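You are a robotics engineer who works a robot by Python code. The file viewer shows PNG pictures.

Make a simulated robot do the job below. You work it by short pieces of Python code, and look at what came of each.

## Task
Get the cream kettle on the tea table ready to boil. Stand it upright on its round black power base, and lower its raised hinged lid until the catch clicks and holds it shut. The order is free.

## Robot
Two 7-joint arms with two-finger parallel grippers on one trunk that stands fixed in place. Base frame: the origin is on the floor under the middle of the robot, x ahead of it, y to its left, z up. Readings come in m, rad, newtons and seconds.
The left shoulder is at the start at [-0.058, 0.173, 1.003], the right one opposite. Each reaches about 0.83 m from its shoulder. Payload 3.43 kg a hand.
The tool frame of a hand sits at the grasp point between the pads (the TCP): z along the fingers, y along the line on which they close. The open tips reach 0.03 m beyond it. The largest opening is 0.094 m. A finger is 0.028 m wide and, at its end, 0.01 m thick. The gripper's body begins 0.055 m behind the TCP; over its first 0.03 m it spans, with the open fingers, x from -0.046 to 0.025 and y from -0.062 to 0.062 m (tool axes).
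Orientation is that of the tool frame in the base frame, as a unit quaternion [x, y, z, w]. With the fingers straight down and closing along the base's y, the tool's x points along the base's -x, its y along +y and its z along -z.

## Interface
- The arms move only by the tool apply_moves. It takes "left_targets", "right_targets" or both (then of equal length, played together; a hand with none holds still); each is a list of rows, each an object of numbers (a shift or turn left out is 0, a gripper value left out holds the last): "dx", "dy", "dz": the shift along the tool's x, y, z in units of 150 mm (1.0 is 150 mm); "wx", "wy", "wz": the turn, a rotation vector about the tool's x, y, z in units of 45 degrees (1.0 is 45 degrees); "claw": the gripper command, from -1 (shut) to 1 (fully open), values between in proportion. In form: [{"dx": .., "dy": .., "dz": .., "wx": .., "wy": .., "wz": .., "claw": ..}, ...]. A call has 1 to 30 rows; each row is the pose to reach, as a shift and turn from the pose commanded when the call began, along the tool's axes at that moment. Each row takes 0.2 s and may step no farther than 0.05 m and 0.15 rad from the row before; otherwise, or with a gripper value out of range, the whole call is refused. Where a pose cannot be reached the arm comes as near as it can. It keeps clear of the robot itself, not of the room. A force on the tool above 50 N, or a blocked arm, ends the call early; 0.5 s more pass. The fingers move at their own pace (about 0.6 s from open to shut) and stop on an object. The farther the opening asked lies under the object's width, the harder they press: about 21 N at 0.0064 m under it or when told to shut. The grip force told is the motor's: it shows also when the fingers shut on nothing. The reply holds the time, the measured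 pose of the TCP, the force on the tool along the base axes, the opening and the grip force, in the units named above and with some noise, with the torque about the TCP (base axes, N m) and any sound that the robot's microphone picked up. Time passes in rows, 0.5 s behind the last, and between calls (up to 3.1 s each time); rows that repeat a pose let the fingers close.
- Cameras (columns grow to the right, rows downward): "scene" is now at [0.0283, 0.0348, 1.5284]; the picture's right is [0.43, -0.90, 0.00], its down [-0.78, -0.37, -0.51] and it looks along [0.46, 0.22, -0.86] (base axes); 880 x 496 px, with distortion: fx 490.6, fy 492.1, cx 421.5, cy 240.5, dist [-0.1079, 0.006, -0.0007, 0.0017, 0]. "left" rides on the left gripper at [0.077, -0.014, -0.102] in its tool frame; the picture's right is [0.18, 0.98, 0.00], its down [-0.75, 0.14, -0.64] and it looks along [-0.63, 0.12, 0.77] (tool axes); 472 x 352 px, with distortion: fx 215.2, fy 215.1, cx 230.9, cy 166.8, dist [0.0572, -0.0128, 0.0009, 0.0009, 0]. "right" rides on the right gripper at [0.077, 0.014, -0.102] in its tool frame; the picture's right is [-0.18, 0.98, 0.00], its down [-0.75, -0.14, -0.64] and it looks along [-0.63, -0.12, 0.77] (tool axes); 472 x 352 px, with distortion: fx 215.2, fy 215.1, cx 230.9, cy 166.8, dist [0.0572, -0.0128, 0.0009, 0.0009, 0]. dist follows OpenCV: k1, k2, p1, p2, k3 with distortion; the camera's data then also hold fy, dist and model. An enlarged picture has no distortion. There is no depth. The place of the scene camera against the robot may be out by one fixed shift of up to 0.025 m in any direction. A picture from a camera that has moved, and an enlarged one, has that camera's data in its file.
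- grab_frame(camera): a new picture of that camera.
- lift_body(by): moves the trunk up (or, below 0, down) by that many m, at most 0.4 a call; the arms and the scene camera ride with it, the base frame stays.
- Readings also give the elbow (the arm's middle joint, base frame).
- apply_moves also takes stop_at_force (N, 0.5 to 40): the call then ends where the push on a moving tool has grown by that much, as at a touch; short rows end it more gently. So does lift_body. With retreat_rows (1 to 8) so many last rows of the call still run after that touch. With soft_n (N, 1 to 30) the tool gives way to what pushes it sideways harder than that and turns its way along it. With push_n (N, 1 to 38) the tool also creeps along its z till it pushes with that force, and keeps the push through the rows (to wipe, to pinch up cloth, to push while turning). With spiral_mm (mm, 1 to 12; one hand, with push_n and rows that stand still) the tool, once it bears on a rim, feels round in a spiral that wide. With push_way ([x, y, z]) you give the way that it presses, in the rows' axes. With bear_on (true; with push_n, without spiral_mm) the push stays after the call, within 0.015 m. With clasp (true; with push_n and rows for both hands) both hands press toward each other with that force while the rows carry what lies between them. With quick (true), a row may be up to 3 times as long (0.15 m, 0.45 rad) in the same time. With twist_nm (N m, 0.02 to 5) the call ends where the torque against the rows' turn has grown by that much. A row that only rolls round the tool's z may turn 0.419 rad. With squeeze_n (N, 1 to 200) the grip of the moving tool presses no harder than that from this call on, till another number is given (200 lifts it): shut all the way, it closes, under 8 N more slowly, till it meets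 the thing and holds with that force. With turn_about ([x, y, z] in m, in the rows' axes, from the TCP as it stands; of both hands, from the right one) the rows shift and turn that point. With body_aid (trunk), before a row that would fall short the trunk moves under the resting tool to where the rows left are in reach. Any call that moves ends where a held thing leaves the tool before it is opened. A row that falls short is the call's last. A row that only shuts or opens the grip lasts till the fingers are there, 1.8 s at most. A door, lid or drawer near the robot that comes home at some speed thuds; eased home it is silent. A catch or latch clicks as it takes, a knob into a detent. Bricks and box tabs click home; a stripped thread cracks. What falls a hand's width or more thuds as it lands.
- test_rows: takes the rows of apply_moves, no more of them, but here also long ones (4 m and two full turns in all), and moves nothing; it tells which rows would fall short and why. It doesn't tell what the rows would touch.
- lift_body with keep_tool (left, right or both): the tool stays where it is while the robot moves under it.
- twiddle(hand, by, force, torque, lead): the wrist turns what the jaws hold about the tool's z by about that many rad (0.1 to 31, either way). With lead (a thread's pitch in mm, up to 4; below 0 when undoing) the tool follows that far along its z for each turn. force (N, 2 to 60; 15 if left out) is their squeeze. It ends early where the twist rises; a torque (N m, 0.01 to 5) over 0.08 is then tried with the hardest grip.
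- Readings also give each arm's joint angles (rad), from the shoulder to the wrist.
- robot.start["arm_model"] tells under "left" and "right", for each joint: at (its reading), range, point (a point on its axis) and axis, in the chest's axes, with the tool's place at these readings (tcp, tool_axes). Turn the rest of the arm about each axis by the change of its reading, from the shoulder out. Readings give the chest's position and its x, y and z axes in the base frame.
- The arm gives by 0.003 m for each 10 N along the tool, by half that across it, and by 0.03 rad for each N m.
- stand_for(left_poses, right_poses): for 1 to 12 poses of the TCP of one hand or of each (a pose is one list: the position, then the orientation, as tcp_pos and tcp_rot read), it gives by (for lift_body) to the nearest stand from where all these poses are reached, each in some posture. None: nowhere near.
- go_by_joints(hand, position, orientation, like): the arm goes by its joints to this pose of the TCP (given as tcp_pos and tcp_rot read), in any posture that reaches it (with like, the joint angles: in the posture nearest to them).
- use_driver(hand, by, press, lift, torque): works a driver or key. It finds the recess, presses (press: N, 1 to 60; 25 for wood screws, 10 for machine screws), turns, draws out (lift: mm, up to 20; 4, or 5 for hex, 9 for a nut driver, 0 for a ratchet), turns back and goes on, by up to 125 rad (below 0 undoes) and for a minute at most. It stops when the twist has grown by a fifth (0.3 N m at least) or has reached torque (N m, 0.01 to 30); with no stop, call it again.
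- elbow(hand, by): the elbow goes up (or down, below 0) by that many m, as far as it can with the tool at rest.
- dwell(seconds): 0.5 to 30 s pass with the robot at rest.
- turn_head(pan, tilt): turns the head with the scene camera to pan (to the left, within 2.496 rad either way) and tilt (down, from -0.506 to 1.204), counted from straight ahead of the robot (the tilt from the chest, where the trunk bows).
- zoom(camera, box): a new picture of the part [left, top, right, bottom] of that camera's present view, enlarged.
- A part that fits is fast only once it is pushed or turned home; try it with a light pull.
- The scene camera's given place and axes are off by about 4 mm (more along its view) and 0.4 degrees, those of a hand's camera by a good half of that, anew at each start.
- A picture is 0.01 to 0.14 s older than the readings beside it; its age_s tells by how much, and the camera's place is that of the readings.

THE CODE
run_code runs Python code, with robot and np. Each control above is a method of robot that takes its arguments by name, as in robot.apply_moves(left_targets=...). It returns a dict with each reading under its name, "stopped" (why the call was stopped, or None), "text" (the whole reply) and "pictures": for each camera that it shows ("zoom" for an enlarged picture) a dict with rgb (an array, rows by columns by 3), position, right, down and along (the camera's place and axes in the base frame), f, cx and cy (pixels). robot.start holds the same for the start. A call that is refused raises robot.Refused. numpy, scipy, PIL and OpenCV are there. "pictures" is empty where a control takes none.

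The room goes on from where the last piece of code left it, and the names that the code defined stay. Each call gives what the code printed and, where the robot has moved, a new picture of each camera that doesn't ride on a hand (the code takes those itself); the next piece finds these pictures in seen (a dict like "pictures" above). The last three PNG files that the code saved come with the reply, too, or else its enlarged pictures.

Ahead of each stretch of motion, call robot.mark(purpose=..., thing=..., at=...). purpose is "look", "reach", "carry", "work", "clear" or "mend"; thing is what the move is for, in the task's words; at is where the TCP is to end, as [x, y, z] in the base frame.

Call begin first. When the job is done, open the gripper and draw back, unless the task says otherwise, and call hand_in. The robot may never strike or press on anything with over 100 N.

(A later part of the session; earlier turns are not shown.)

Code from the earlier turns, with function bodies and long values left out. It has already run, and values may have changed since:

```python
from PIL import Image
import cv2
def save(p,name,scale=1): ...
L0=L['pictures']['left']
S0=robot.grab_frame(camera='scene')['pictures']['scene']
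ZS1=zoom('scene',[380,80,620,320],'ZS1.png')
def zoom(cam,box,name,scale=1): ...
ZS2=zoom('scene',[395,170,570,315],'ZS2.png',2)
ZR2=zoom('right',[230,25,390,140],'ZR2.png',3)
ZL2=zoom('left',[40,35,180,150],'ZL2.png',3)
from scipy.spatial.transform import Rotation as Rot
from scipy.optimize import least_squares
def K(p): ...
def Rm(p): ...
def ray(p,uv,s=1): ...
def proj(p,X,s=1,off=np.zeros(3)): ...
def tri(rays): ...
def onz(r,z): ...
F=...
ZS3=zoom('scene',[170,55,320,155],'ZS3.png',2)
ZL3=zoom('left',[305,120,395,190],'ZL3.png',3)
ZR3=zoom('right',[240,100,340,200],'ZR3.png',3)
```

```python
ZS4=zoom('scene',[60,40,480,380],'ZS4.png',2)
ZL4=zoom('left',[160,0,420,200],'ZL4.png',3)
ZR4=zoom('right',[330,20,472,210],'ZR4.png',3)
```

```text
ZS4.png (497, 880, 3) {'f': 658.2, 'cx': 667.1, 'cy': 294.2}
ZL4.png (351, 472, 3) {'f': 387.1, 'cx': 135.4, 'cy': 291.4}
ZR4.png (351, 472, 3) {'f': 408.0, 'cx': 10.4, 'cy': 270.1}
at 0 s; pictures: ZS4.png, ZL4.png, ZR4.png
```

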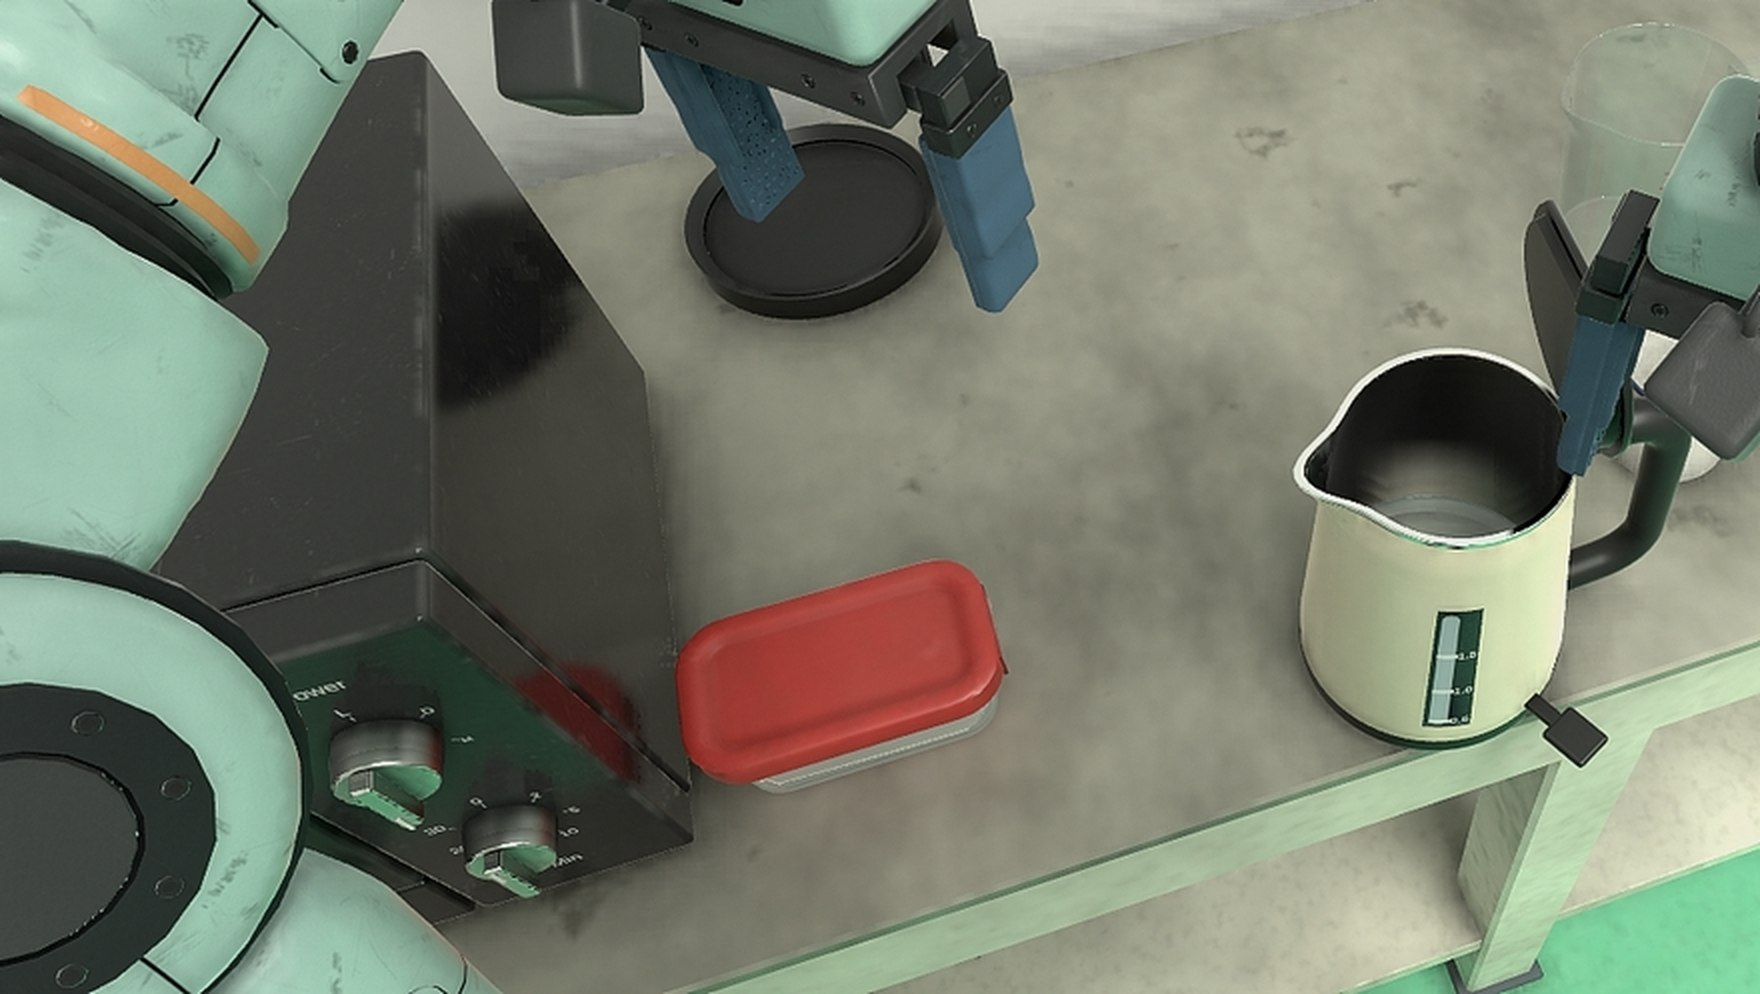

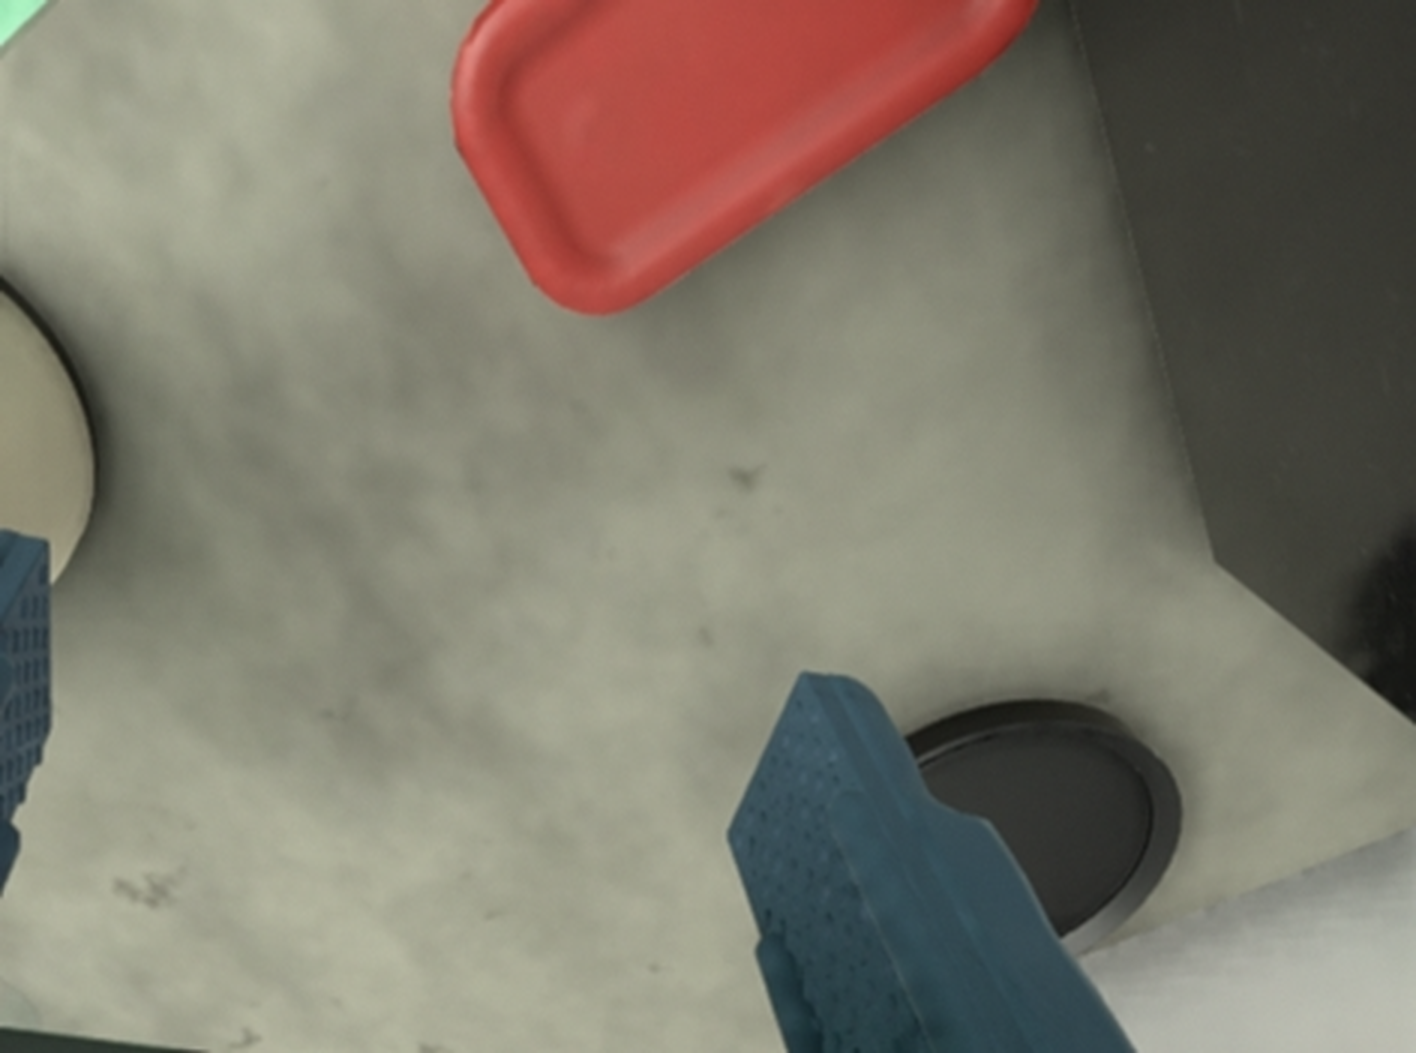

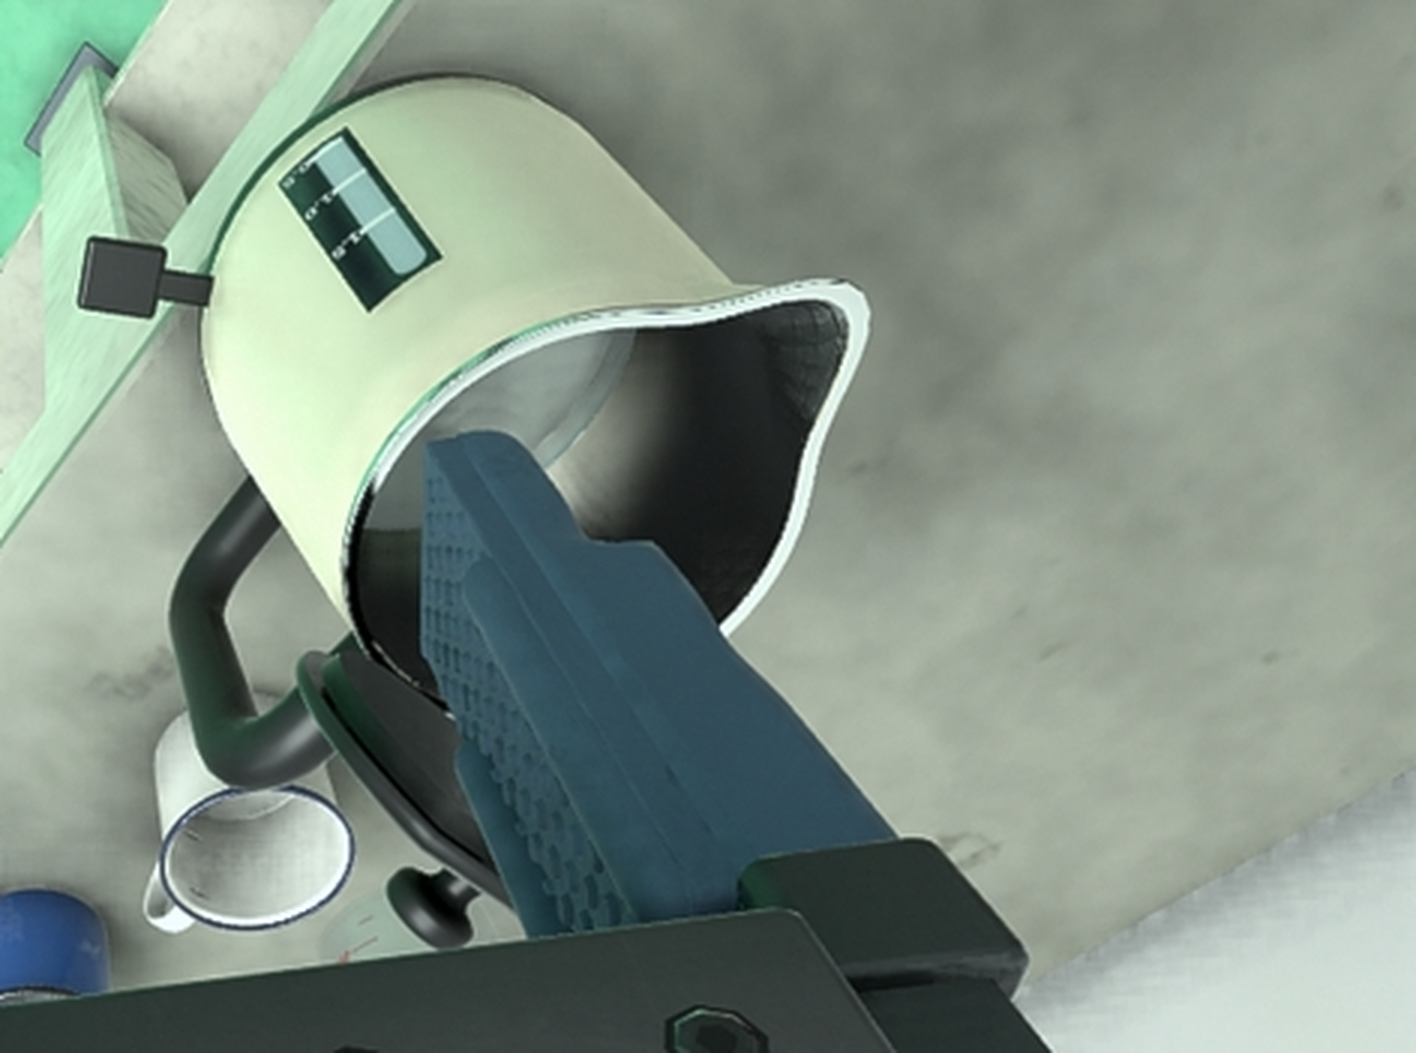

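```python
ZS5=zoom('scene',[470,80,700,250],'ZS5.png',2)
ZL5=zoom('left',[0,110,110,230],'ZL5.png',3)
ZR5=zoom('right',[80,90,380,260],'ZR5.png',3)
```

```text
ZS5.png (497, 880, 3) {'f': 1373.6, 'cx': -36.4, 'cy': 469.5}
ZL5.png (351, 472, 3) {'f': 640.9, 'cx': 725.0, 'cy': 166.2}
ZR5.png (351, 472, 3) {'f': 346.7, 'cx': 237.7, 'cy': 162.5}
at 0 s; pictures: ZS5.png, ZL5.png, ZR5.png
```

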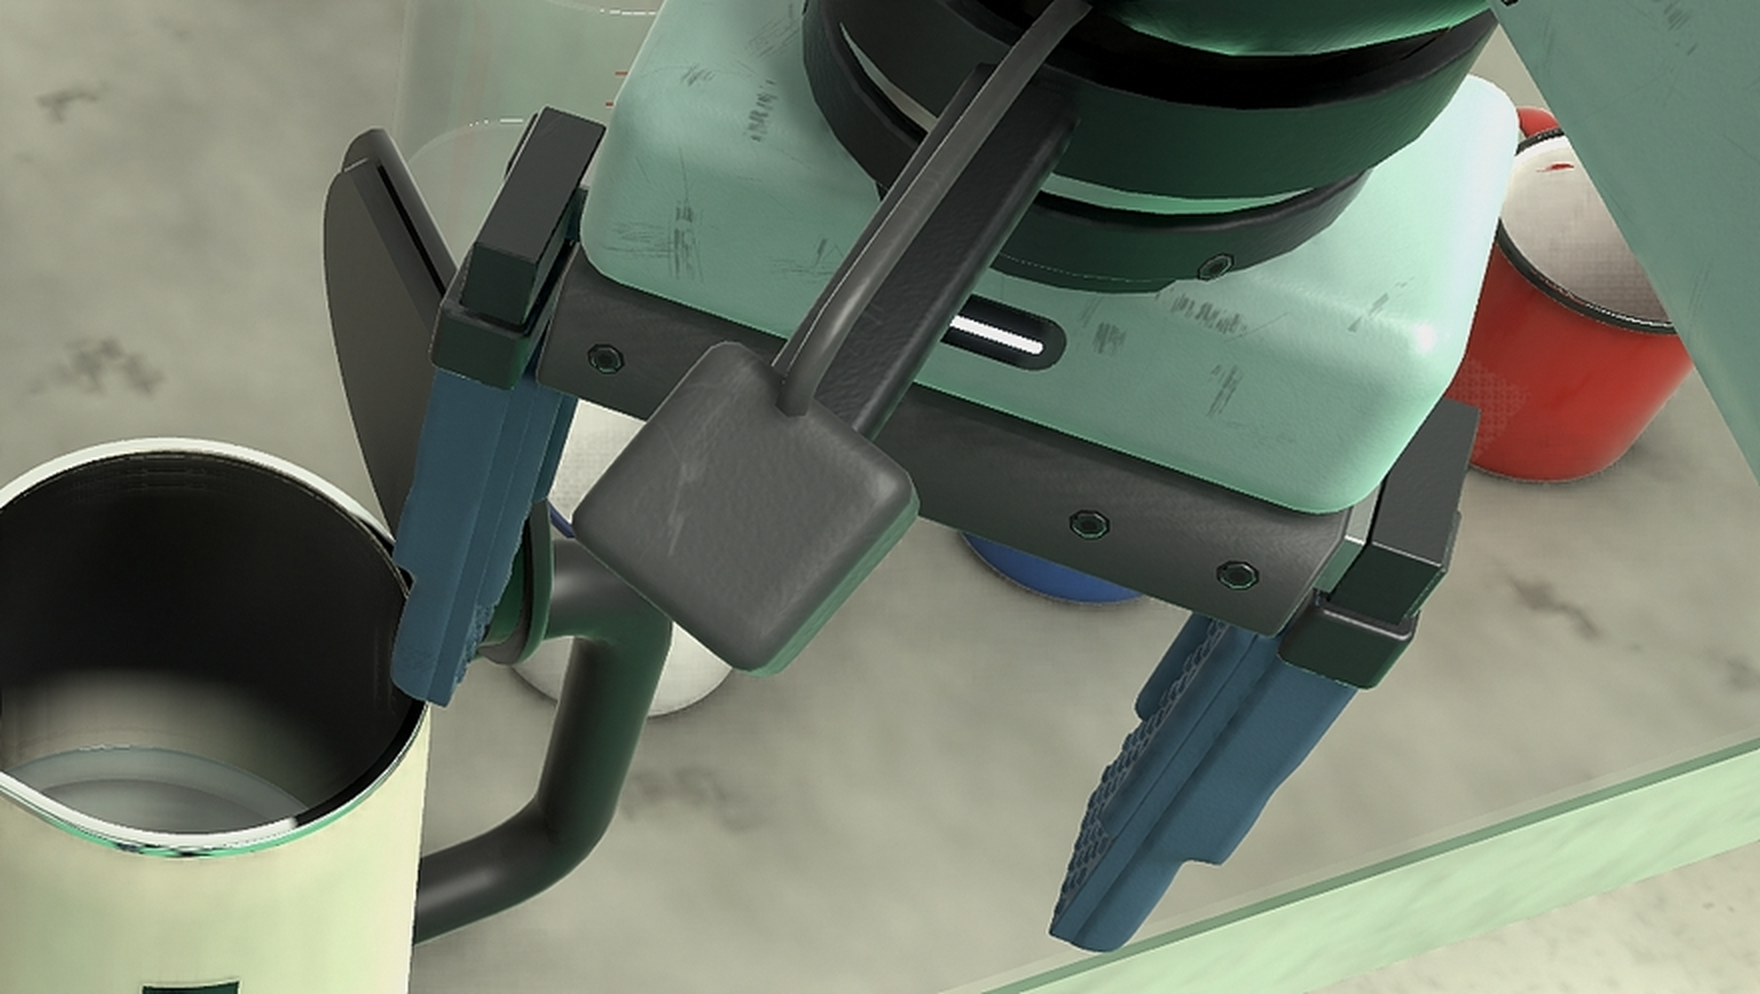

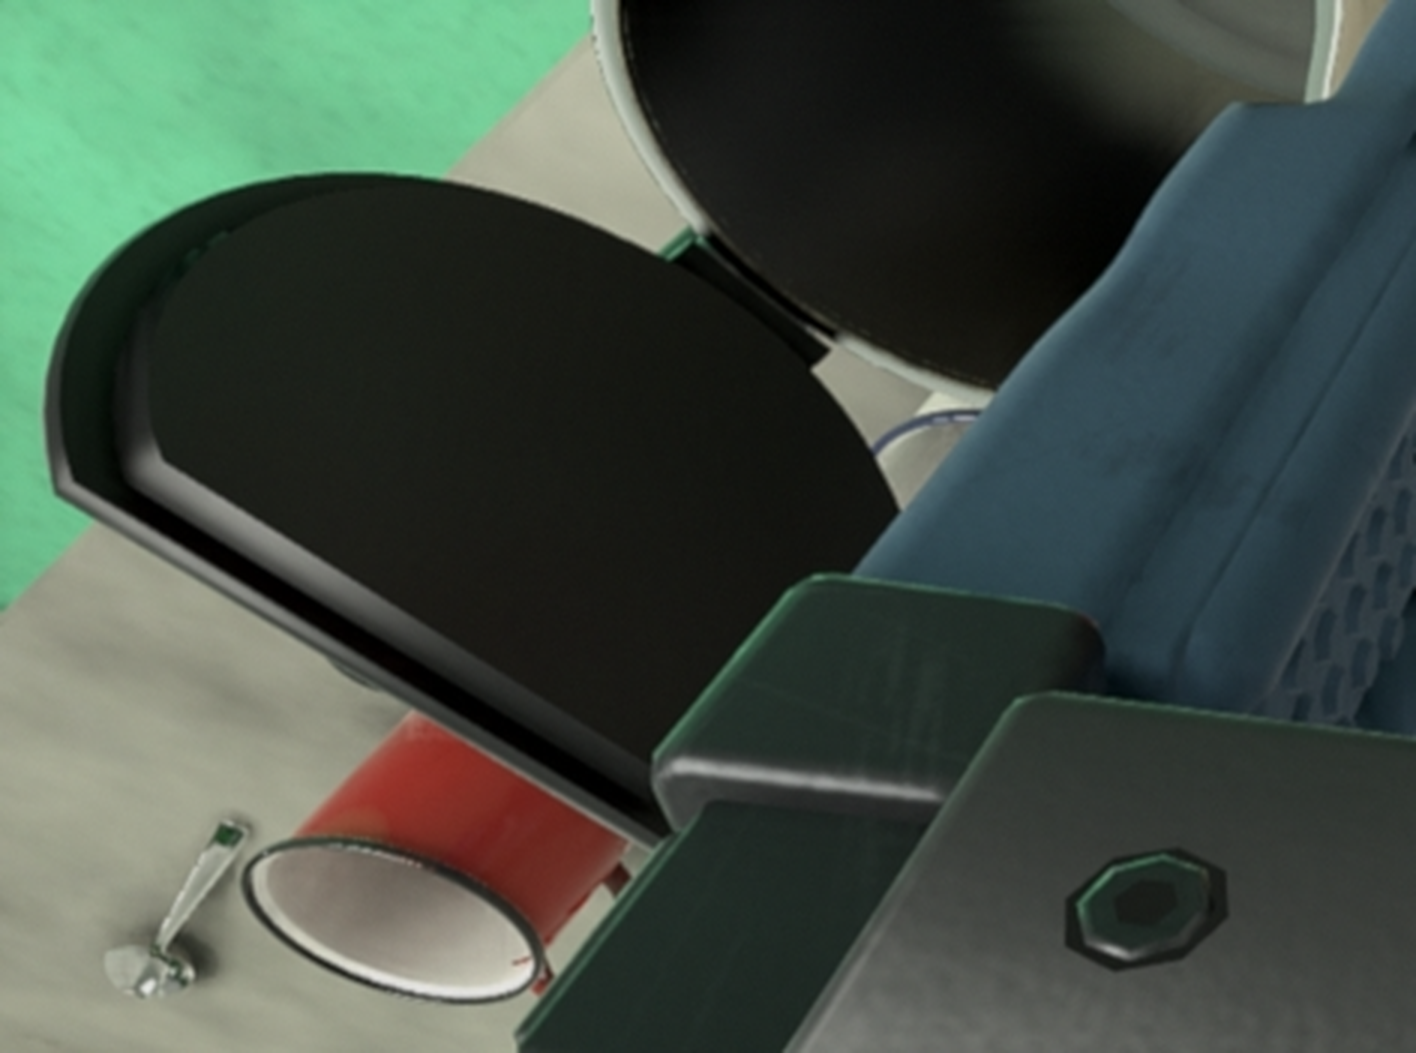

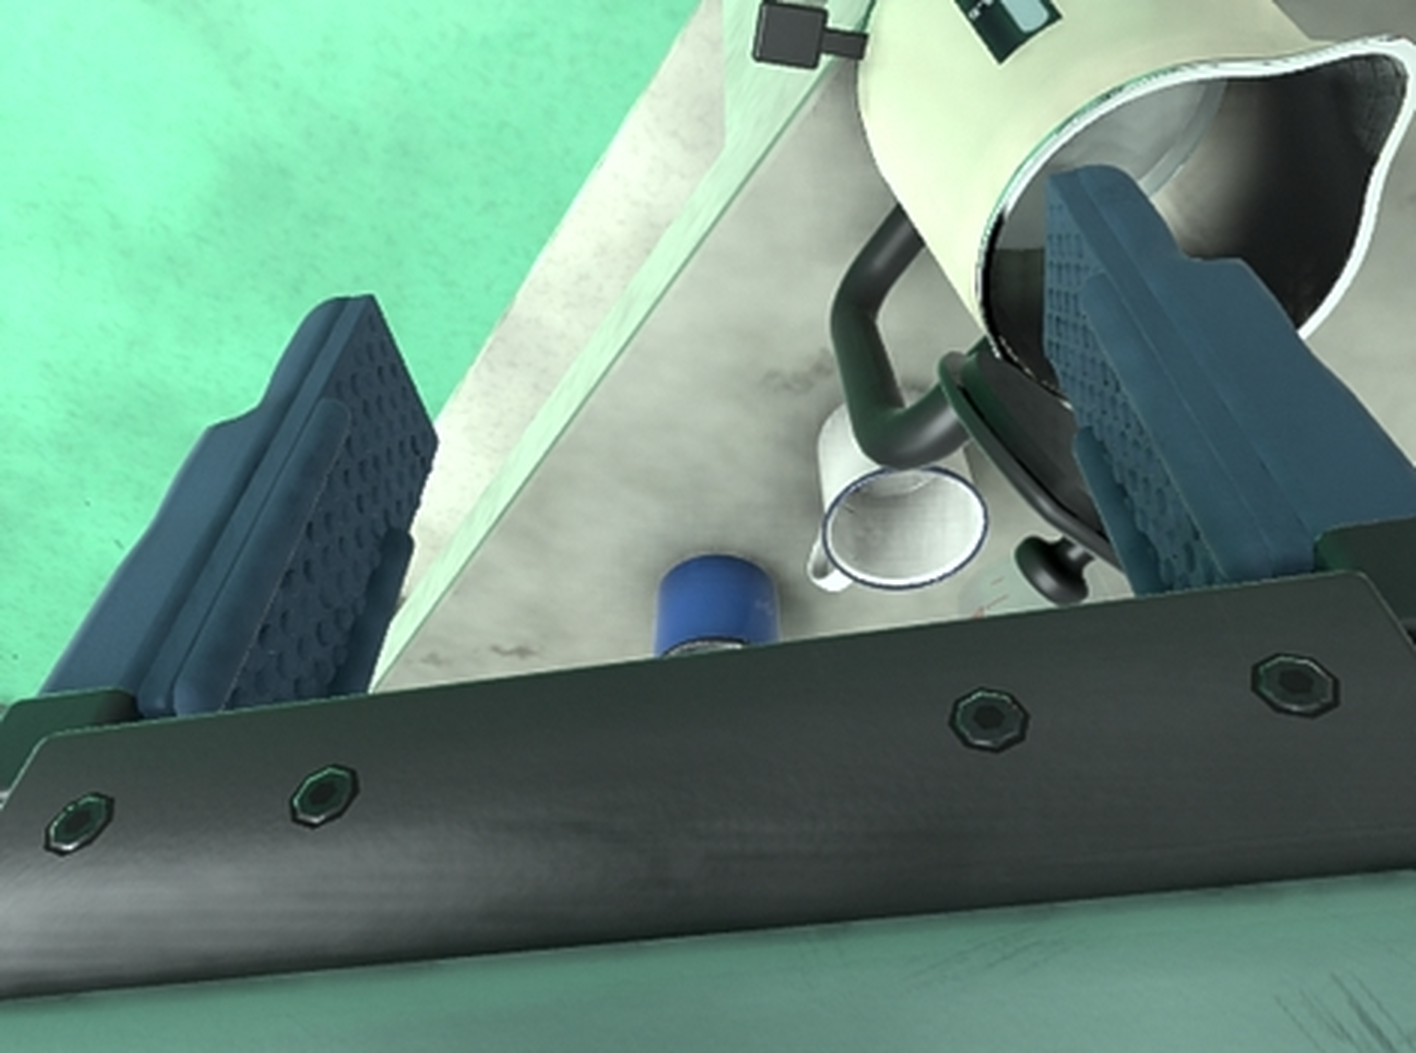

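```python
st=robot.start
PL=np.array(st['left_tcp_pos']);RL=Rot.from_quat(st['left_tcp_rot']).as_matrix()
PR=np.array(st['right_tcp_pos']);RR=Rot.from_quat(st['right_tcp_rot']).as_matrix()
S=lambda p,uv,w=1:('S',ray(p,uv,2),w)
Lc=lambda p,uv,w=1,s=3:('L',ray(p,uv,s),w)
Rc=lambda p,uv,w=1,s=3:('R',ray(p,uv,s),w)
free={}
for k,(a,b,c) in F.items():
    free[k]=[S(ZS2,a),Rc(ZR2,b)]+([Lc(ZL2,c,.6)] if c else [])
free['mw']=[S(ZS4,(645,372),.5),Lc(ZL4,(1215,560),.5)]
free['foot1']=[S(S0,(939,788),.5),Rc(ZR2,(96,49),.5)]
free['lidc']=[S(ZS5,(1,1),0),Lc(ZL5,(1,1),0)]; del free['lidc']
tab={'a':[S(ZS4,(912,485),.6),Lc(ZL4,(745,476),.5),Rc(ZR4,(1395,196),.4)],
'b':[S(ZS4,(965,400),.6),Lc(ZL4,(706,636),.5)],
'c':[S(ZS3,(1659,399)),Lc(ZL4,(655,967),.6),Rc(ZR4,(1270,657),.6)],
'd':[S(ZS4,(1420,315),.3),Lc(ZL4,(148,889),.3)],
'e':[S(ZS4,(1189,246),.4),Lc(ZL4,(493,914),.4),Rc(ZR4,(1050,652),.4)],
'f':[S(ZS3,(470,833),.6),Lc(ZL3,(900,192),.6)],
'h':[S(ZS5,(1550,605),.2),Rc(ZR5,(510,651),.2)]}
# hand points: (hand, fn(geom)->tool coords, obs)
hp=[('L',lambda g:[g[0],.0471,g[1]],[S(ZS3,(598,531)),Lc(ZL3,(55,130),.4)]),
('L',lambda g:[-g[0],.0471,g[1]],[S(ZS3,(752,372)),Lc(ZL4,(727,833),.4)]),
('L',lambda g:[g[0],-.0471,g[1]],[S(ZS3,(1338,820)),Lc(ZL2,(1186,627),.4)]),
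('R',lambda g:[g[0],.047,g[1]],[S(ZS5,(447,708)),Rc(ZR2,(638,688),.4)]),
('R',lambda g:[g[0],-.047,g[1]],[S(ZS5,(1049,935)),Rc(ZR5,(372,294),.4)]),
('R',lambda g:[-g[0],-.047,g[1]],[Rc(ZR5,(438,442),.4)]),
('R',lambda g:[g[2],g[4],g[3]],[S(ZS5,(605,358)),Rc(ZR5,(1295,685),.3)]),
('R',lambda g:[g[2],g[5],g[3]],[Rc(ZR5,(989,719),.3)]),
('R',lambda g:[g[2],-g[5],g[3]],[S(ZS5,(1089,524)),Rc(ZR5,(324,796),.3)]),
('R',lambda g:[g[2],-g[4],g[3]],[S(ZS5,(1238,575)),Rc(ZR5,(79,823),.3)]),
('L',lambda g:[g[2],g[4],g[3]],[S(ZS4,(646,24),.6),Lc(L0,(742,486),.2,2)]),
('L',lambda g:[g[2],g[5],g[3]],[S(ZS4,(691,40),.6),Lc(L0,(635,472),.2,2)]),
('L',lambda g:[g[2],-g[5],g[3]],[S(ZS3,(765,47)),Lc(L0,(356,439),.2,2)]),
('L',lambda g:[g[2],-g[4],g[3]],[S(ZS3,(935,107)),Lc(ZL5,(1145,908),.3)])]
fk=list(free);tk=list(tab)
def unpack(x):
    cams={c:(x[6*i:6*i+3],Rot.from_rotvec(x[6*i+3:6*i+6]).as_matrix()) for i,c in enumerate('SLR')}
    g=x[18:24];zt=x[24];dh=x[25:31]
    fp=x[31:31+3*len(fk)].reshape(-1,3);tp=x[31+3*len(fk):].reshape(-1,2)
    return cams,g,zt,dh,fp,tp
def res(x):
    cams,g,zt,dh,fp,tp=unpack(x);r=[]
    def ob(X,obs):
        for c,(o,d),w in obs:
            t,Rr=cams[c];v=X-o-t;v=v/np.linalg.norm(v);r.extend(w*(v-Rr@d)/0.001)
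    for k,X in zip(fk,fp): ob(X,free[k])
    for k,X in zip(tk,tp): ob(np.r_[X,zt],tab[k])
    for h,fn,obs in hp:
        ob((PL+dh[:3]+RL@np.array(fn(g))) if h=='L' else (PR+dh[3:]+RR@np.array(fn(g))),obs)
    r.extend(x[0:3]/.015);r.extend(x[3:6]/.006)
    for i in(6,12): r.extend(x[i:i+3]/.002);r.extend(x[i+3:i+6]/.004)
    r.extend([(g[0]-.0137)/.001,(g[1]-.03)/.001]);r.extend(dh/.0005)
    return np.array(r)
x0=np.r_[np.zeros(18),.0137,.03,.025,-.06,.05,.027,.78,np.zeros(6),np.concatenate([onz(free[k][0][1],.85 if k!='foot1' else 0) for k in fk]),np.concatenate([onz(tab[k][0][1],.78)[:2] for k in tk])]
sol=least_squares(res,x0,loss='soft_l1');cams,g,zt,dh,fp,tp=unpack(sol.x)
sd=np.sqrt(np.diag(np.linalg.inv(sol.jac.T@sol.jac)))
print(sol.cost,np.abs(sol.fun).max());print(sol.x[:18].reshape(3,6));print(sd[:18].reshape(3,6));print(g,zt,sd[24],dh)
for k,X in zip(fk,fp):print(k,X)
for k,X in zip(tk,tp):print(k,X)
```

```text
62.38649412101434 38.1832737069447
[[-0.0045 -0.0048 -0.0215 -0.0011 -0.0053 -0.0017]
 [-0.0003 -0.004  -0.0016 -0.0009  0.0039 -0.0004]
 [ 0.0006 -0.0009  0.0005  0.0011  0.0004  0.0008]]
[[0.0014 0.0011 0.0015 0.0015 0.0033 0.0019]
 [0.0007 0.0006 0.0011 0.0019 0.0033 0.0021]
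 [0.0007 0.0008 0.001  0.0016 0.0031 0.0023]]
[ 0.0135  0.0297  0.0235 -0.0627  0.0391  0.0215] 0.8037503632687175 0.004439940977188484 [ 0.0001 -0.0002  0.     -0.0001  0.0005  0.0001]
pad [0.3605 0.0381 0.8246]
wTL [0.335  0.1208 0.9446]
wBL [0.3236 0.1168 0.8361]
wTR [0.3456 0.1009 0.9458]
wBR [0.3362 0.0934 0.8355]
st1 [0.3765 0.0678 0.8243]
st2 [0.3672 0.0708 0.8219]
mw [0.3436 0.6935 0.8193]
foot1 [0.3996 0.0457 0.0231]
a [0.352  0.4883]
b [0.4256 0.4977]
c [0.6341 0.5426]
d [0.629  0.2505]
e [0.6122 0.4397]
f [0.4191 0.6958]
h [ 0.7391 -0.2105]
at 0 s; pictures: none, as the robot has not moved
```

```python
names=[(k,o[0]) for k in fk for o in free[k]]+[(k,o[0]) for k in tk for o in tab[k]]+[(i,o[0]) for i,h in enumerate(hp) for o in h[2]]
for i,n in enumerate(names): 
    v=np.linalg.norm(sol.fun[3*i:3*i+3])
    if v>1: print(n,round(v,1))
```

```text
('a', 'R') 39.5
('e', 'S') 4.3
(2, 'S') 1.4
at 0 s; pictures: none, as the robot has not moved
```

```python
tab['a']=tab['a'][:2];tab['e']=tab['e'][1:]
sol=least_squares(res,sol.x,loss='soft_l1');cams,g,zt,dh,fp,tp=unpack(sol.x)
sd=np.sqrt(np.diag(np.linalg.inv(sol.jac.T@sol.jac)))
print(sol.cost,np.abs(sol.fun).max());print(sol.x[:18].reshape(3,6));print(zt,sd[24])
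for k,X in zip(fk,fp):print(k,X)
def cray(c,p,uv,s):
    o,d=ray(p,uv,s);t,Rr=cams[c];return o+t,Rr@d
def cproj(c,p,X,s):
    t,Rr=cams[c];o=np.array(p['position'])
    return proj(p,(np.atleast_2d(X)-o-t)@Rr+o,s)
sr=lambda p,uv,s=2:cray('S',p,uv,s)
lr=lambda p,uv,s=3:cray('L',p,uv,s)
rr=lambda p,uv,s=3:cray('R',p,uv,s)
def fitc(rays,x0,z=None):
    def f(x):
        zz=x[3] if z is None else z
        return [np.linalg.norm(onz(r,zz)[:2]-x[:2])-x[2] for r in rays]
    s=least_squares(f,x0 if z is None else x0[:3]);return s.x,np.round(s.fun*1000,1)
# kettle foot (outer lower edge of the black ring)
foot=[sr(ZS2,u) for u in[(382,655),(420,745),(500,825),(600,877),(720,895),(850,873),(920,830)]]+[lr(ZL2,u) for u in[(850,69),(1000,108),(1130,198),(1230,330),(1270,450)]]+[rr(ZR2,u) for u in[(690,96),(560,115),(450,175),(350,280)]]
print('foot',fitc(foot,[.39,.14,.075,.8]));print(fitc(foot,[.39,.14,.075],zt))
# rim, inner edge
rim=[sr(ZS5,u) for u in[(170,449),(280,477),(360,535),(60,470),(180,834),(290,816)]]+[lr(ZL2,u) for u in[(400,507),(250,551),(180,680),(215,835)]]+[rr(ZR2,u) for u in[(560,765),(650,642),(770,555),(1190,870),(1130,970)]]
print('rim in',fitc(rim,[.39,.14,.06,1.0]))
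rimo=[sr(ZS5,u) for u in[(170,436),(280,462),(360,518),(60,456)]]+[rr(ZR2,u) for u in[(1215,875),(1150,972)]]+[lr(ZL2,u) for u in[(150,700),(190,835)]]
print('rim out',fitc(rimo,[.39,.14,.06,1.0]))
btop=[sr(ZS3,u) for u in[(860,191),(1000,212),(1110,268),(740,201),(341,545),(375,430),(430,360),(700,796),(550,772),(430,712),(900,763),(1050,686),(1160,575),(1203,470)]]+[lr(ZL3,u) for u in[(1125,535),(1090,675),(1000,800),(880,900),(1095,420),(780,270),(930,293),(600,292),(450,343)]]
print('base top',fitc(btop,[.5,.65,.085,.82]))
bbot=[sr(ZS3,u) for u in[(730,864),(600,850),(480,800),(900,837),(1050,768),(1170,670)]]+[lr(ZL3,u) for u in[(710,208),(560,227),(420,277),(850,224)]]
print('base bottom',fitc(bbot,[.5,.65,.085,.82]),fitc(bbot,[.5,.65,.085],zt))
bin_=[sr(ZS3,u) for u in[(850,246),(980,264),(1080,312),(730,260),(406,555),(430,460),(440,665),(520,735)]]+[lr(ZL3,u) for u in[(1040,535),(1010,660),(940,765),(830,852),(1000,415),(900,338),(740,308)]]
print('base inner',fitc(bin_,[.5,.65,.085,.82]))
```

```text
8.757333941741837 1.9976018332512868
[[-0.0047 -0.0048 -0.0216 -0.0011 -0.006  -0.0017]
 [-0.0004 -0.004  -0.0017 -0.001   0.0036  0.    ]
 [ 0.0006 -0.0009  0.0004  0.0012 -0.0003  0.0003]]
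0.8043691501591828 0.0043749839768411755
pad [0.3607 0.038  0.8247]
wTL [0.3352 0.1208 0.9446]
wBL [0.3239 0.1168 0.8361]
wTR [0.3459 0.1009 0.9456]
wBR [0.3365 0.0934 0.8353]
st1 [0.3768 0.0678 0.8241]
st2 [0.3675 0.0708 0.8218]
mw [0.3432 0.6925 0.8205]
foot1 [0.4005 0.0457 0.0226]
foot (array([0.398 , 0.142 , 0.0788, 0.8045]), array([-0.1,  0.3, -0.2,  0.1,  0. ,  0.8, -0.1,  0.1, -0.1, -0.3, -0.1,  0.2,  0.3,  0.2, -0.3, -0.8]))
(array([0.398 , 0.142 , 0.0787]), array([-0.1,  0.3, -0.2,  0.1,  0. ,  0.8, -0.1,  0.1, -0.1, -0.3, -0.1,  0.2,  0.3,  0.2, -0.2, -0.8]))
rim in (array([0.3961, 0.1428, 0.0552, 0.9958]), array([ 0.8, -0.6, -1.3,  0.4, -0.5, -0.2, -0.5, -0.3, -0.3,  0.7,  0.9,  0.6,  0.4, -1.2,  1. ]))
rim out (array([0.3949, 0.143 , 0.0544, 1.0028]), array([ 0.7, -0.1, -0.5,  0.5, -0.7, -0.1,  0.5, -0.3]))
base top (array([0.5171, 0.6858, 0.0899, 0.8215]), array([ 0.1, -0.6, -1.4,  0.5,  0.4,  0.6,  0.2,  0.4, -1. , -1. ,  1.1,  0.6,  0.1, -0.1, -0.5, -0.1,  0.3,  1. , -0.6, -0. , -0.1, -0. ,  0.4]))
base bottom (array([0.5192, 0.6883, 0.0914, 0.7996]), array([ 0.3,  0.2,  0.3, -0.1, -0.8,  0.4, -0.2,  0.3,  0.2, -0.7])) (array([0.5168, 0.6845, 0.0914]), array([ 0.7,  0.6,  0.5,  0.3, -0.5,  0.3, -0.4, -0.1, -0.4, -0.9]))
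base inner (array([0.513 , 0.6812, 0.0778, 0.8214]), array([ 0. , -0.2,  0. ,  0.2,  0.1,  0.7,  0.4,  1.2, -0.8, -0.5,  0.6, -0.2, -0.7, -0.4, -0.4]))
at 0 s; pictures: none, as the robot has not moved
```

```python
KC=np.array([.3975,.1422,0])
# spout tip
print('spout',tri([sr(ZS2,(357,197)),rr(ZR2,(1340,452)),lr(ZL2,(905,600))]))
# hinge block corners seen from the left
for u in[(700,232),(835,342)]: print('hinge',onz(lr(ZL5,u),.995))
# handle outlines
hs=[sr(ZS2,u) for u in[(1058,384),(1130,361),(1180,330),(1210,280),(1228,195),(1243,125),(1050,490),(1130,461),(1215,421),(1262,381),(1290,340),(1315,270),(1340,195),(1362,125)]]
hr=[rr(ZR3,u) for u in[(497,80),(430,165),(375,245),(347,345),(365,440),(385,520),(400,585),(425,635),(500,664),(580,644),(650,603),(555,175),(500,243),(465,295),(465,385),(490,455),(510,510),(550,505),(583,472)]]
for ang in(-44,-48,-52,-56):
    a=np.radians(ang);e=np.array([np.cos(a),np.sin(a),0]);n=np.array([-e[1],e[0],0])
    def pl(r):
        o,d=r;X=o+d*((KC-o)@n)/(d@n);return np.array([(X-KC)@e,X[2]])
    print(ang,'scene',[pl(sr(ZS2,u)) for u in[(1090,425),(1240,345),(1263,275),(1285,195),(1310,90)]])
    print('   right',[pl(rr(ZR3,u)) for u in[(526,128),(420,270),(400,340),(437,480),(470,590),(560,570),(616,537)]])
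```

```text
spout (array([0.3442, 0.2032, 0.9959]), [np.float64(0.0008943324962873472), np.float64(0.00027651097445583297), np.float64(0.0007249320213016612)])
hinge [0.4241 0.0898 0.995 ]
hinge [0.4451 0.1073 0.995 ]
-44 scene [array([0.0995, 0.8255]), array([0.1361, 0.8411]), array([0.1351, 0.8712]), array([0.1329, 0.9037]), array([0.1292, 0.9435])]
   right [array([0.0851, 0.8234]), array([0.1234, 0.8292]), array([0.1335, 0.8458]), array([0.131 , 0.9042]), array([0.1284, 0.9443]), array([0.1068, 0.9622]), array([0.0934, 0.9677])]
-48 scene [array([0.0941, 0.8386]), array([0.1278, 0.8586]), array([0.1269, 0.8877]), array([0.1249, 0.9192]), array([0.1215, 0.9575])]
   right [array([0.0815, 0.8364]), array([0.1167, 0.8476]), array([0.1259, 0.865 ]), array([0.1237, 0.9206]), array([0.1213, 0.9586]), array([0.1016, 0.9736]), array([0.0892, 0.9776])]
-52 scene [array([0.0897, 0.8504]), array([0.1211, 0.8741]), array([0.1203, 0.9024]), array([0.1184, 0.9329]), array([0.1152, 0.97  ])]
   right [array([0.0786, 0.8484]), array([0.1113, 0.8642]), array([0.1196, 0.8821]), array([0.1176, 0.9352]), array([0.1155, 0.9715]), array([0.0973, 0.984 ]), array([0.0858, 0.9866])]
-56 scene [array([0.0861, 0.8613]), array([0.1155, 0.8881]), array([0.1148, 0.9157]), array([0.113 , 0.9454]), array([0.1101, 0.9814])]
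   right [array([0.0762, 0.8597]), array([0.1068, 0.8794]), array([0.1145, 0.8977]), array([0.1126, 0.9485]), array([0.1107, 0.9833]), array([0.0938, 0.9936]), array([0.083, 0.995])]
at 0 s; pictures: none, as the robot has not moved
```

```python
a=np.radians(-49.3);E=np.array([np.cos(a),np.sin(a),0]);N=np.array([-E[1],E[0],0]);Z=np.array([0,0,1.])
kf=lambda X:np.array([(X-KC)@E,(X-KC)@N,X[2]])
kw=lambda r,n,z:KC+r*E+n*N+z*Z
def pl(r,n=0):
    o,d=r;X=o+d*((KC+n*N-o)@N)/(d@N);return kf(X)
print('knob',pl(rr(ZR3,(828,885))),pl(rr(ZR3,(895,835))))
for n in(-.04,-.045,-.05,-.055): print(n,'lid near corner',pl(lr(ZL5,(58,490)),n),pl(rr(ZR3,(825,770)),n),'far',pl(sr(ZS5,(378,130)),-n))
X,e=tri([lr(ZL5,(58,490)),rr(ZR3,(825,770))]);print(kf(X),e)
X,e=tri([lr(ZL5,(165,460)),rr(ZR3,(860,665))]);print(kf(X),e)
ims=[]
for c,p in(('S',ZS1),('R',ZR4)):
    r_,z_=np.meshgrid(np.arange(-.1,.2,.0004),np.arange(1.15,.78,-.0004))
    X=KC+r_.reshape(-1,1)*E+z_.reshape(-1,1)*Z
    t,Rr_=cams[c];o=np.array(p['position']);Xc=((X-o-t)@Rr_)@Rm(p)
    uv=(Xc[:,:2]/Xc[:,2:]*p['f']+[p['cx'],p['cy']]).astype(np.float32).reshape(*r_.shape,2)
    im=cv2.remap(p['rgb'],uv[...,0],uv[...,1],cv2.INTER_CUBIC).copy()
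    for r in np.arange(-.1,.2,.02):
        x=int((r+.1)/.0004);cv2.line(im,(x,0),(x,im.shape[0]),(255,0,0),1);cv2.putText(im,'%.2f'%r,(x,12),0,.4,(255,255,0))
    for z in np.arange(.8,1.15,.02):
        y=int((1.15-z)/.0004);cv2.line(im,(0,y),(im.shape[1],y),(255,0,0),1);cv2.putText(im,'%.2f'%z,(0,y),0,.4,(255,255,0))
    ims.append(im)
Image.fromarray(np.hstack(ims)).save('prof.png')
# neighbours
mr=[rr(ZR3,u) for u in[(332,810),(380,890),(500,925),(630,880),(693,770),(650,680),(400,690)]]
for z in(.87,.885,.9):print('mug rim',z,fitc(mr,[.55,.03,.04],z)[0])
mb=[sr(ZS5,u) for u in[(520,675),(550,698),(660,716),(700,700),(725,675)]]+[rr(ZR3,u) for u in[(520,482),(380,517),(335,565)]]
print('mug foot',fitc(mb,[.55,.03,.04],.807))
print('glass',[onz(sr(S0,u),.804) for u in[(1015,215),(1050,192)]],onz(rr(ZR3,(720,860)),.804))
print('mw',onz(sr(ZS4,(692,840)),.82),onz(sr(ZS4,(645,372)),.82),[ (onz(sr(ZS4,(425,615)),z),onz(sr(ZS4,(422,52)),z)) for z in(1.05,1.08,1.1)])
print('wall',[onz(sr(ZS4,u),.804) for u in[(530,187),(1020,77),(1370,0)]])
print('edge',[onz(sr(ZS4,u),.804) for u in[(700,985),(1750,638)]])
print('box',[onz(sr(ZS4,u),.86) for u in[(680,650),(960,560),(1005,690),(710,785)]])
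```

```text
knob [ 0.0728 -0.      1.0752] [0.0617 0.     1.0748]
-0.04 lid near corner [-0.2747 -0.04    1.2957] [ 0.0485 -0.04    1.1018] far [0.0469 0.04   1.101 ]
-0.045 lid near corner [ 3.0278 -0.045  -0.7022] [ 0.0461 -0.045   1.1074] far [0.0495 0.045  1.0959]
-0.05 lid near corner [ 6.3302 -0.05   -2.7   ] [ 0.0438 -0.05    1.113 ] far [0.052  0.05   1.0908]
-0.055 lid near corner [ 9.6326 -0.055  -4.6979] [ 0.0414 -0.055   1.1186] far [0.0546 0.055  1.0856]
[ 0.0484 -0.0401  1.1009] [np.float64(0.0007170530330400358), np.float64(0.0007170530330401829)]
[ 0.0417 -0.0375  1.0915] [np.float64(0.0022399644247710774), np.float64(0.002239964424771129)]
mug rim 0.87 [0.6137 0.0631 0.0455]
mug rim 0.885 [0.5996 0.0619 0.0438]
mug rim 0.9 [0.5855 0.0608 0.0422]
mug foot (array([-692.1498, -279.2539,  746.9108]), array([ 5.4, -2.9, -7.5, -0.5,  9.7,  2.5, -7.1,  0.2]))
glass [array([0.7547, 0.1866, 0.804 ]), array([0.8022, 0.1657, 0.804 ])] [0.7135 0.1267 0.804 ]
mw [0.0968 0.4499 0.82  ] [0.3433 0.6932 0.82  ] [(array([0.1005, 0.466 , 1.05  ]), array([0.3567, 0.724 , 1.05  ])), (array([0.0955, 0.4374, 1.08  ]), array([0.3348, 0.6784, 1.08  ])), (array([0.0921, 0.4183, 1.1   ]), array([0.3202, 0.648 , 1.1   ]))]
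wall [array([0.4546, 0.9076, 0.804 ]), array([0.7223, 0.643 , 0.804 ]), array([0.9344, 0.4305, 0.804 ])]
edge [array([0.0371, 0.4037, 0.804 ]), array([ 0.4785, -0.0348,  0.804 ])]
box [array([0.177 , 0.5036, 0.86  ]), array([0.2937, 0.397 , 0.86  ]), array([0.2343, 0.3279, 0.86  ]), array([0.1205, 0.4367, 0.86  ])]
at 0 s; pictures: prof.png
```

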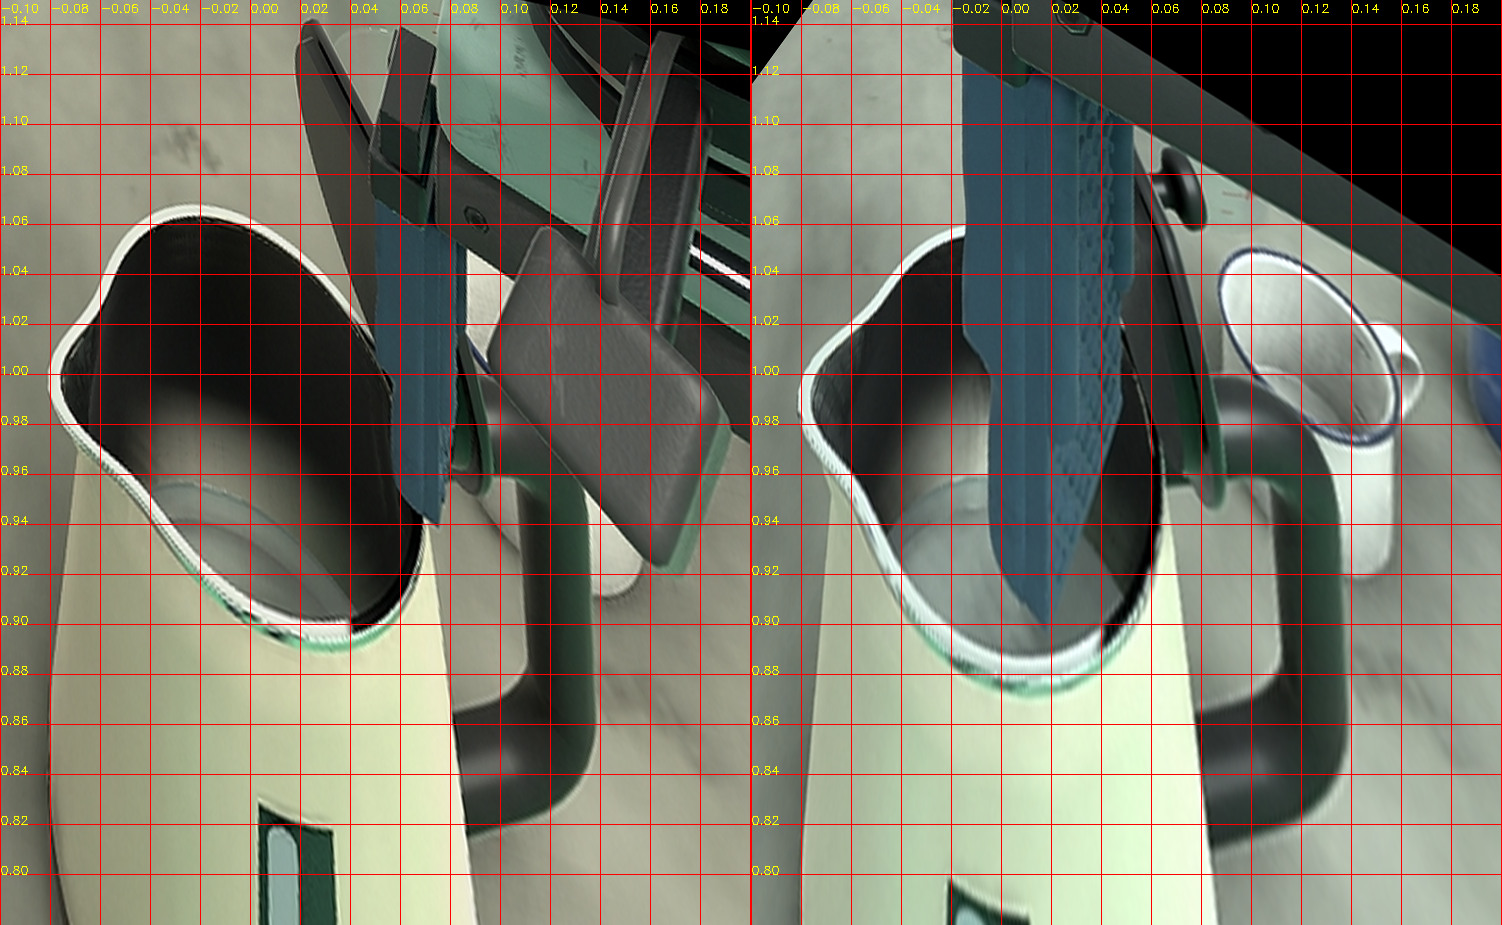

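```python
# joint concentric fit of the base
def fb(x):
    r=[]
    for rays,rad,z in((btop,x[2],x[3]),(bbot,x[4],x[5]),(bin_,x[6],x[7])):
        r+=[np.linalg.norm(onz(q,z)[:2]-x[:2])-rad for q in rays]
    return r
sb=least_squares(fb,[.518,.687,.09,.82,.09,.8,.08,.81]);print(sb.x,np.std(sb.fun))
BC=np.r_[sb.x[:2],0]
o,d=sr(ZS2,(700,250))
for z in(.82,.83,.84,.85):print('water',z,np.linalg.norm((onz((o,d),z)-KC)[:2]))
def frame(zv,xv):
    zv=np.array(zv,float);zv/=np.linalg.norm(zv);xv=np.array(xv,float);xv=xv-zv*(xv@zv);xv/=np.linalg.norm(xv)
    return np.array([xv,np.cross(zv,xv),zv]).T
Rz=lambda deg:Rot.from_euler('z',deg,degrees=True).as_matrix()
pose=lambda p,R:[float(v) for v in np.r_[p,Rot.from_matrix(R).as_quat()]]
def placed(p,R,yaw,dz=.01): return BC+Rz(yaw)@(p-KC)+dz*Z,Rz(yaw)@R
def sf(poses):
    r=robot.stand_for(left_poses=[pose(*q) for q in poses]);return r['text']
pD=kw(.12,0,.945)
for sx in(1,-1):
    RD=frame(-Z,sx*E)
    print('D',sx,sf([(pD,RD)]))
    for yaw in(-30,-60,-90):print('  ',yaw,sf([(pD,RD),placed(pD,RD,yaw),placed(pD,RD,yaw,.05)]))
pB=kw(.1235,0,.925)
for pit in(0,30,45,55):
  for sx in(1,-1):
    c,s=np.cos(np.radians(pit)),np.sin(np.radians(pit))
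    RB=frame(c*N-s*Z,sx*Z)
    for yaw in(0,-25):print('B',pit,sx,yaw,sf([(pB,RB),placed(pB,RB,yaw),placed(pB,RB,yaw,.05)]))
```

```text
[0.5174 0.6863 0.0899 0.821  0.0905 0.8015 0.0789 0.8152] 0.0005844450068377899
water 0.82 0.08914096356646684
water 0.83 0.08221263421233214
water 0.84 0.07529247404964262
water 0.85 0.06838296321975465
D 1 by: 0.0
   -30 by: None
   -60 by: None
   -90 by: None
D -1 by: 0.0
   -30 by: None
   -60 by: None
   -90 by: None
B 0 1 0 by: 0.0
B 0 1 -25 by: 0.0
B 0 -1 0 by: 0.0
B 0 -1 -25 by: 0.0
B 30 1 0 by: None
B 30 1 -25 by: 0.0
B 30 -1 0 by: None
B 30 -1 -25 by: 0.0
B 45 1 0 by: None
B 45 1 -25 by: None
B 45 -1 0 by: None
B 45 -1 -25 by: None
B 55 1 0 by: None
B 55 1 -25 by: None
B 55 -1 0 by: None
B 55 -1 -25 by: None
at 0 s; pictures: scene
```

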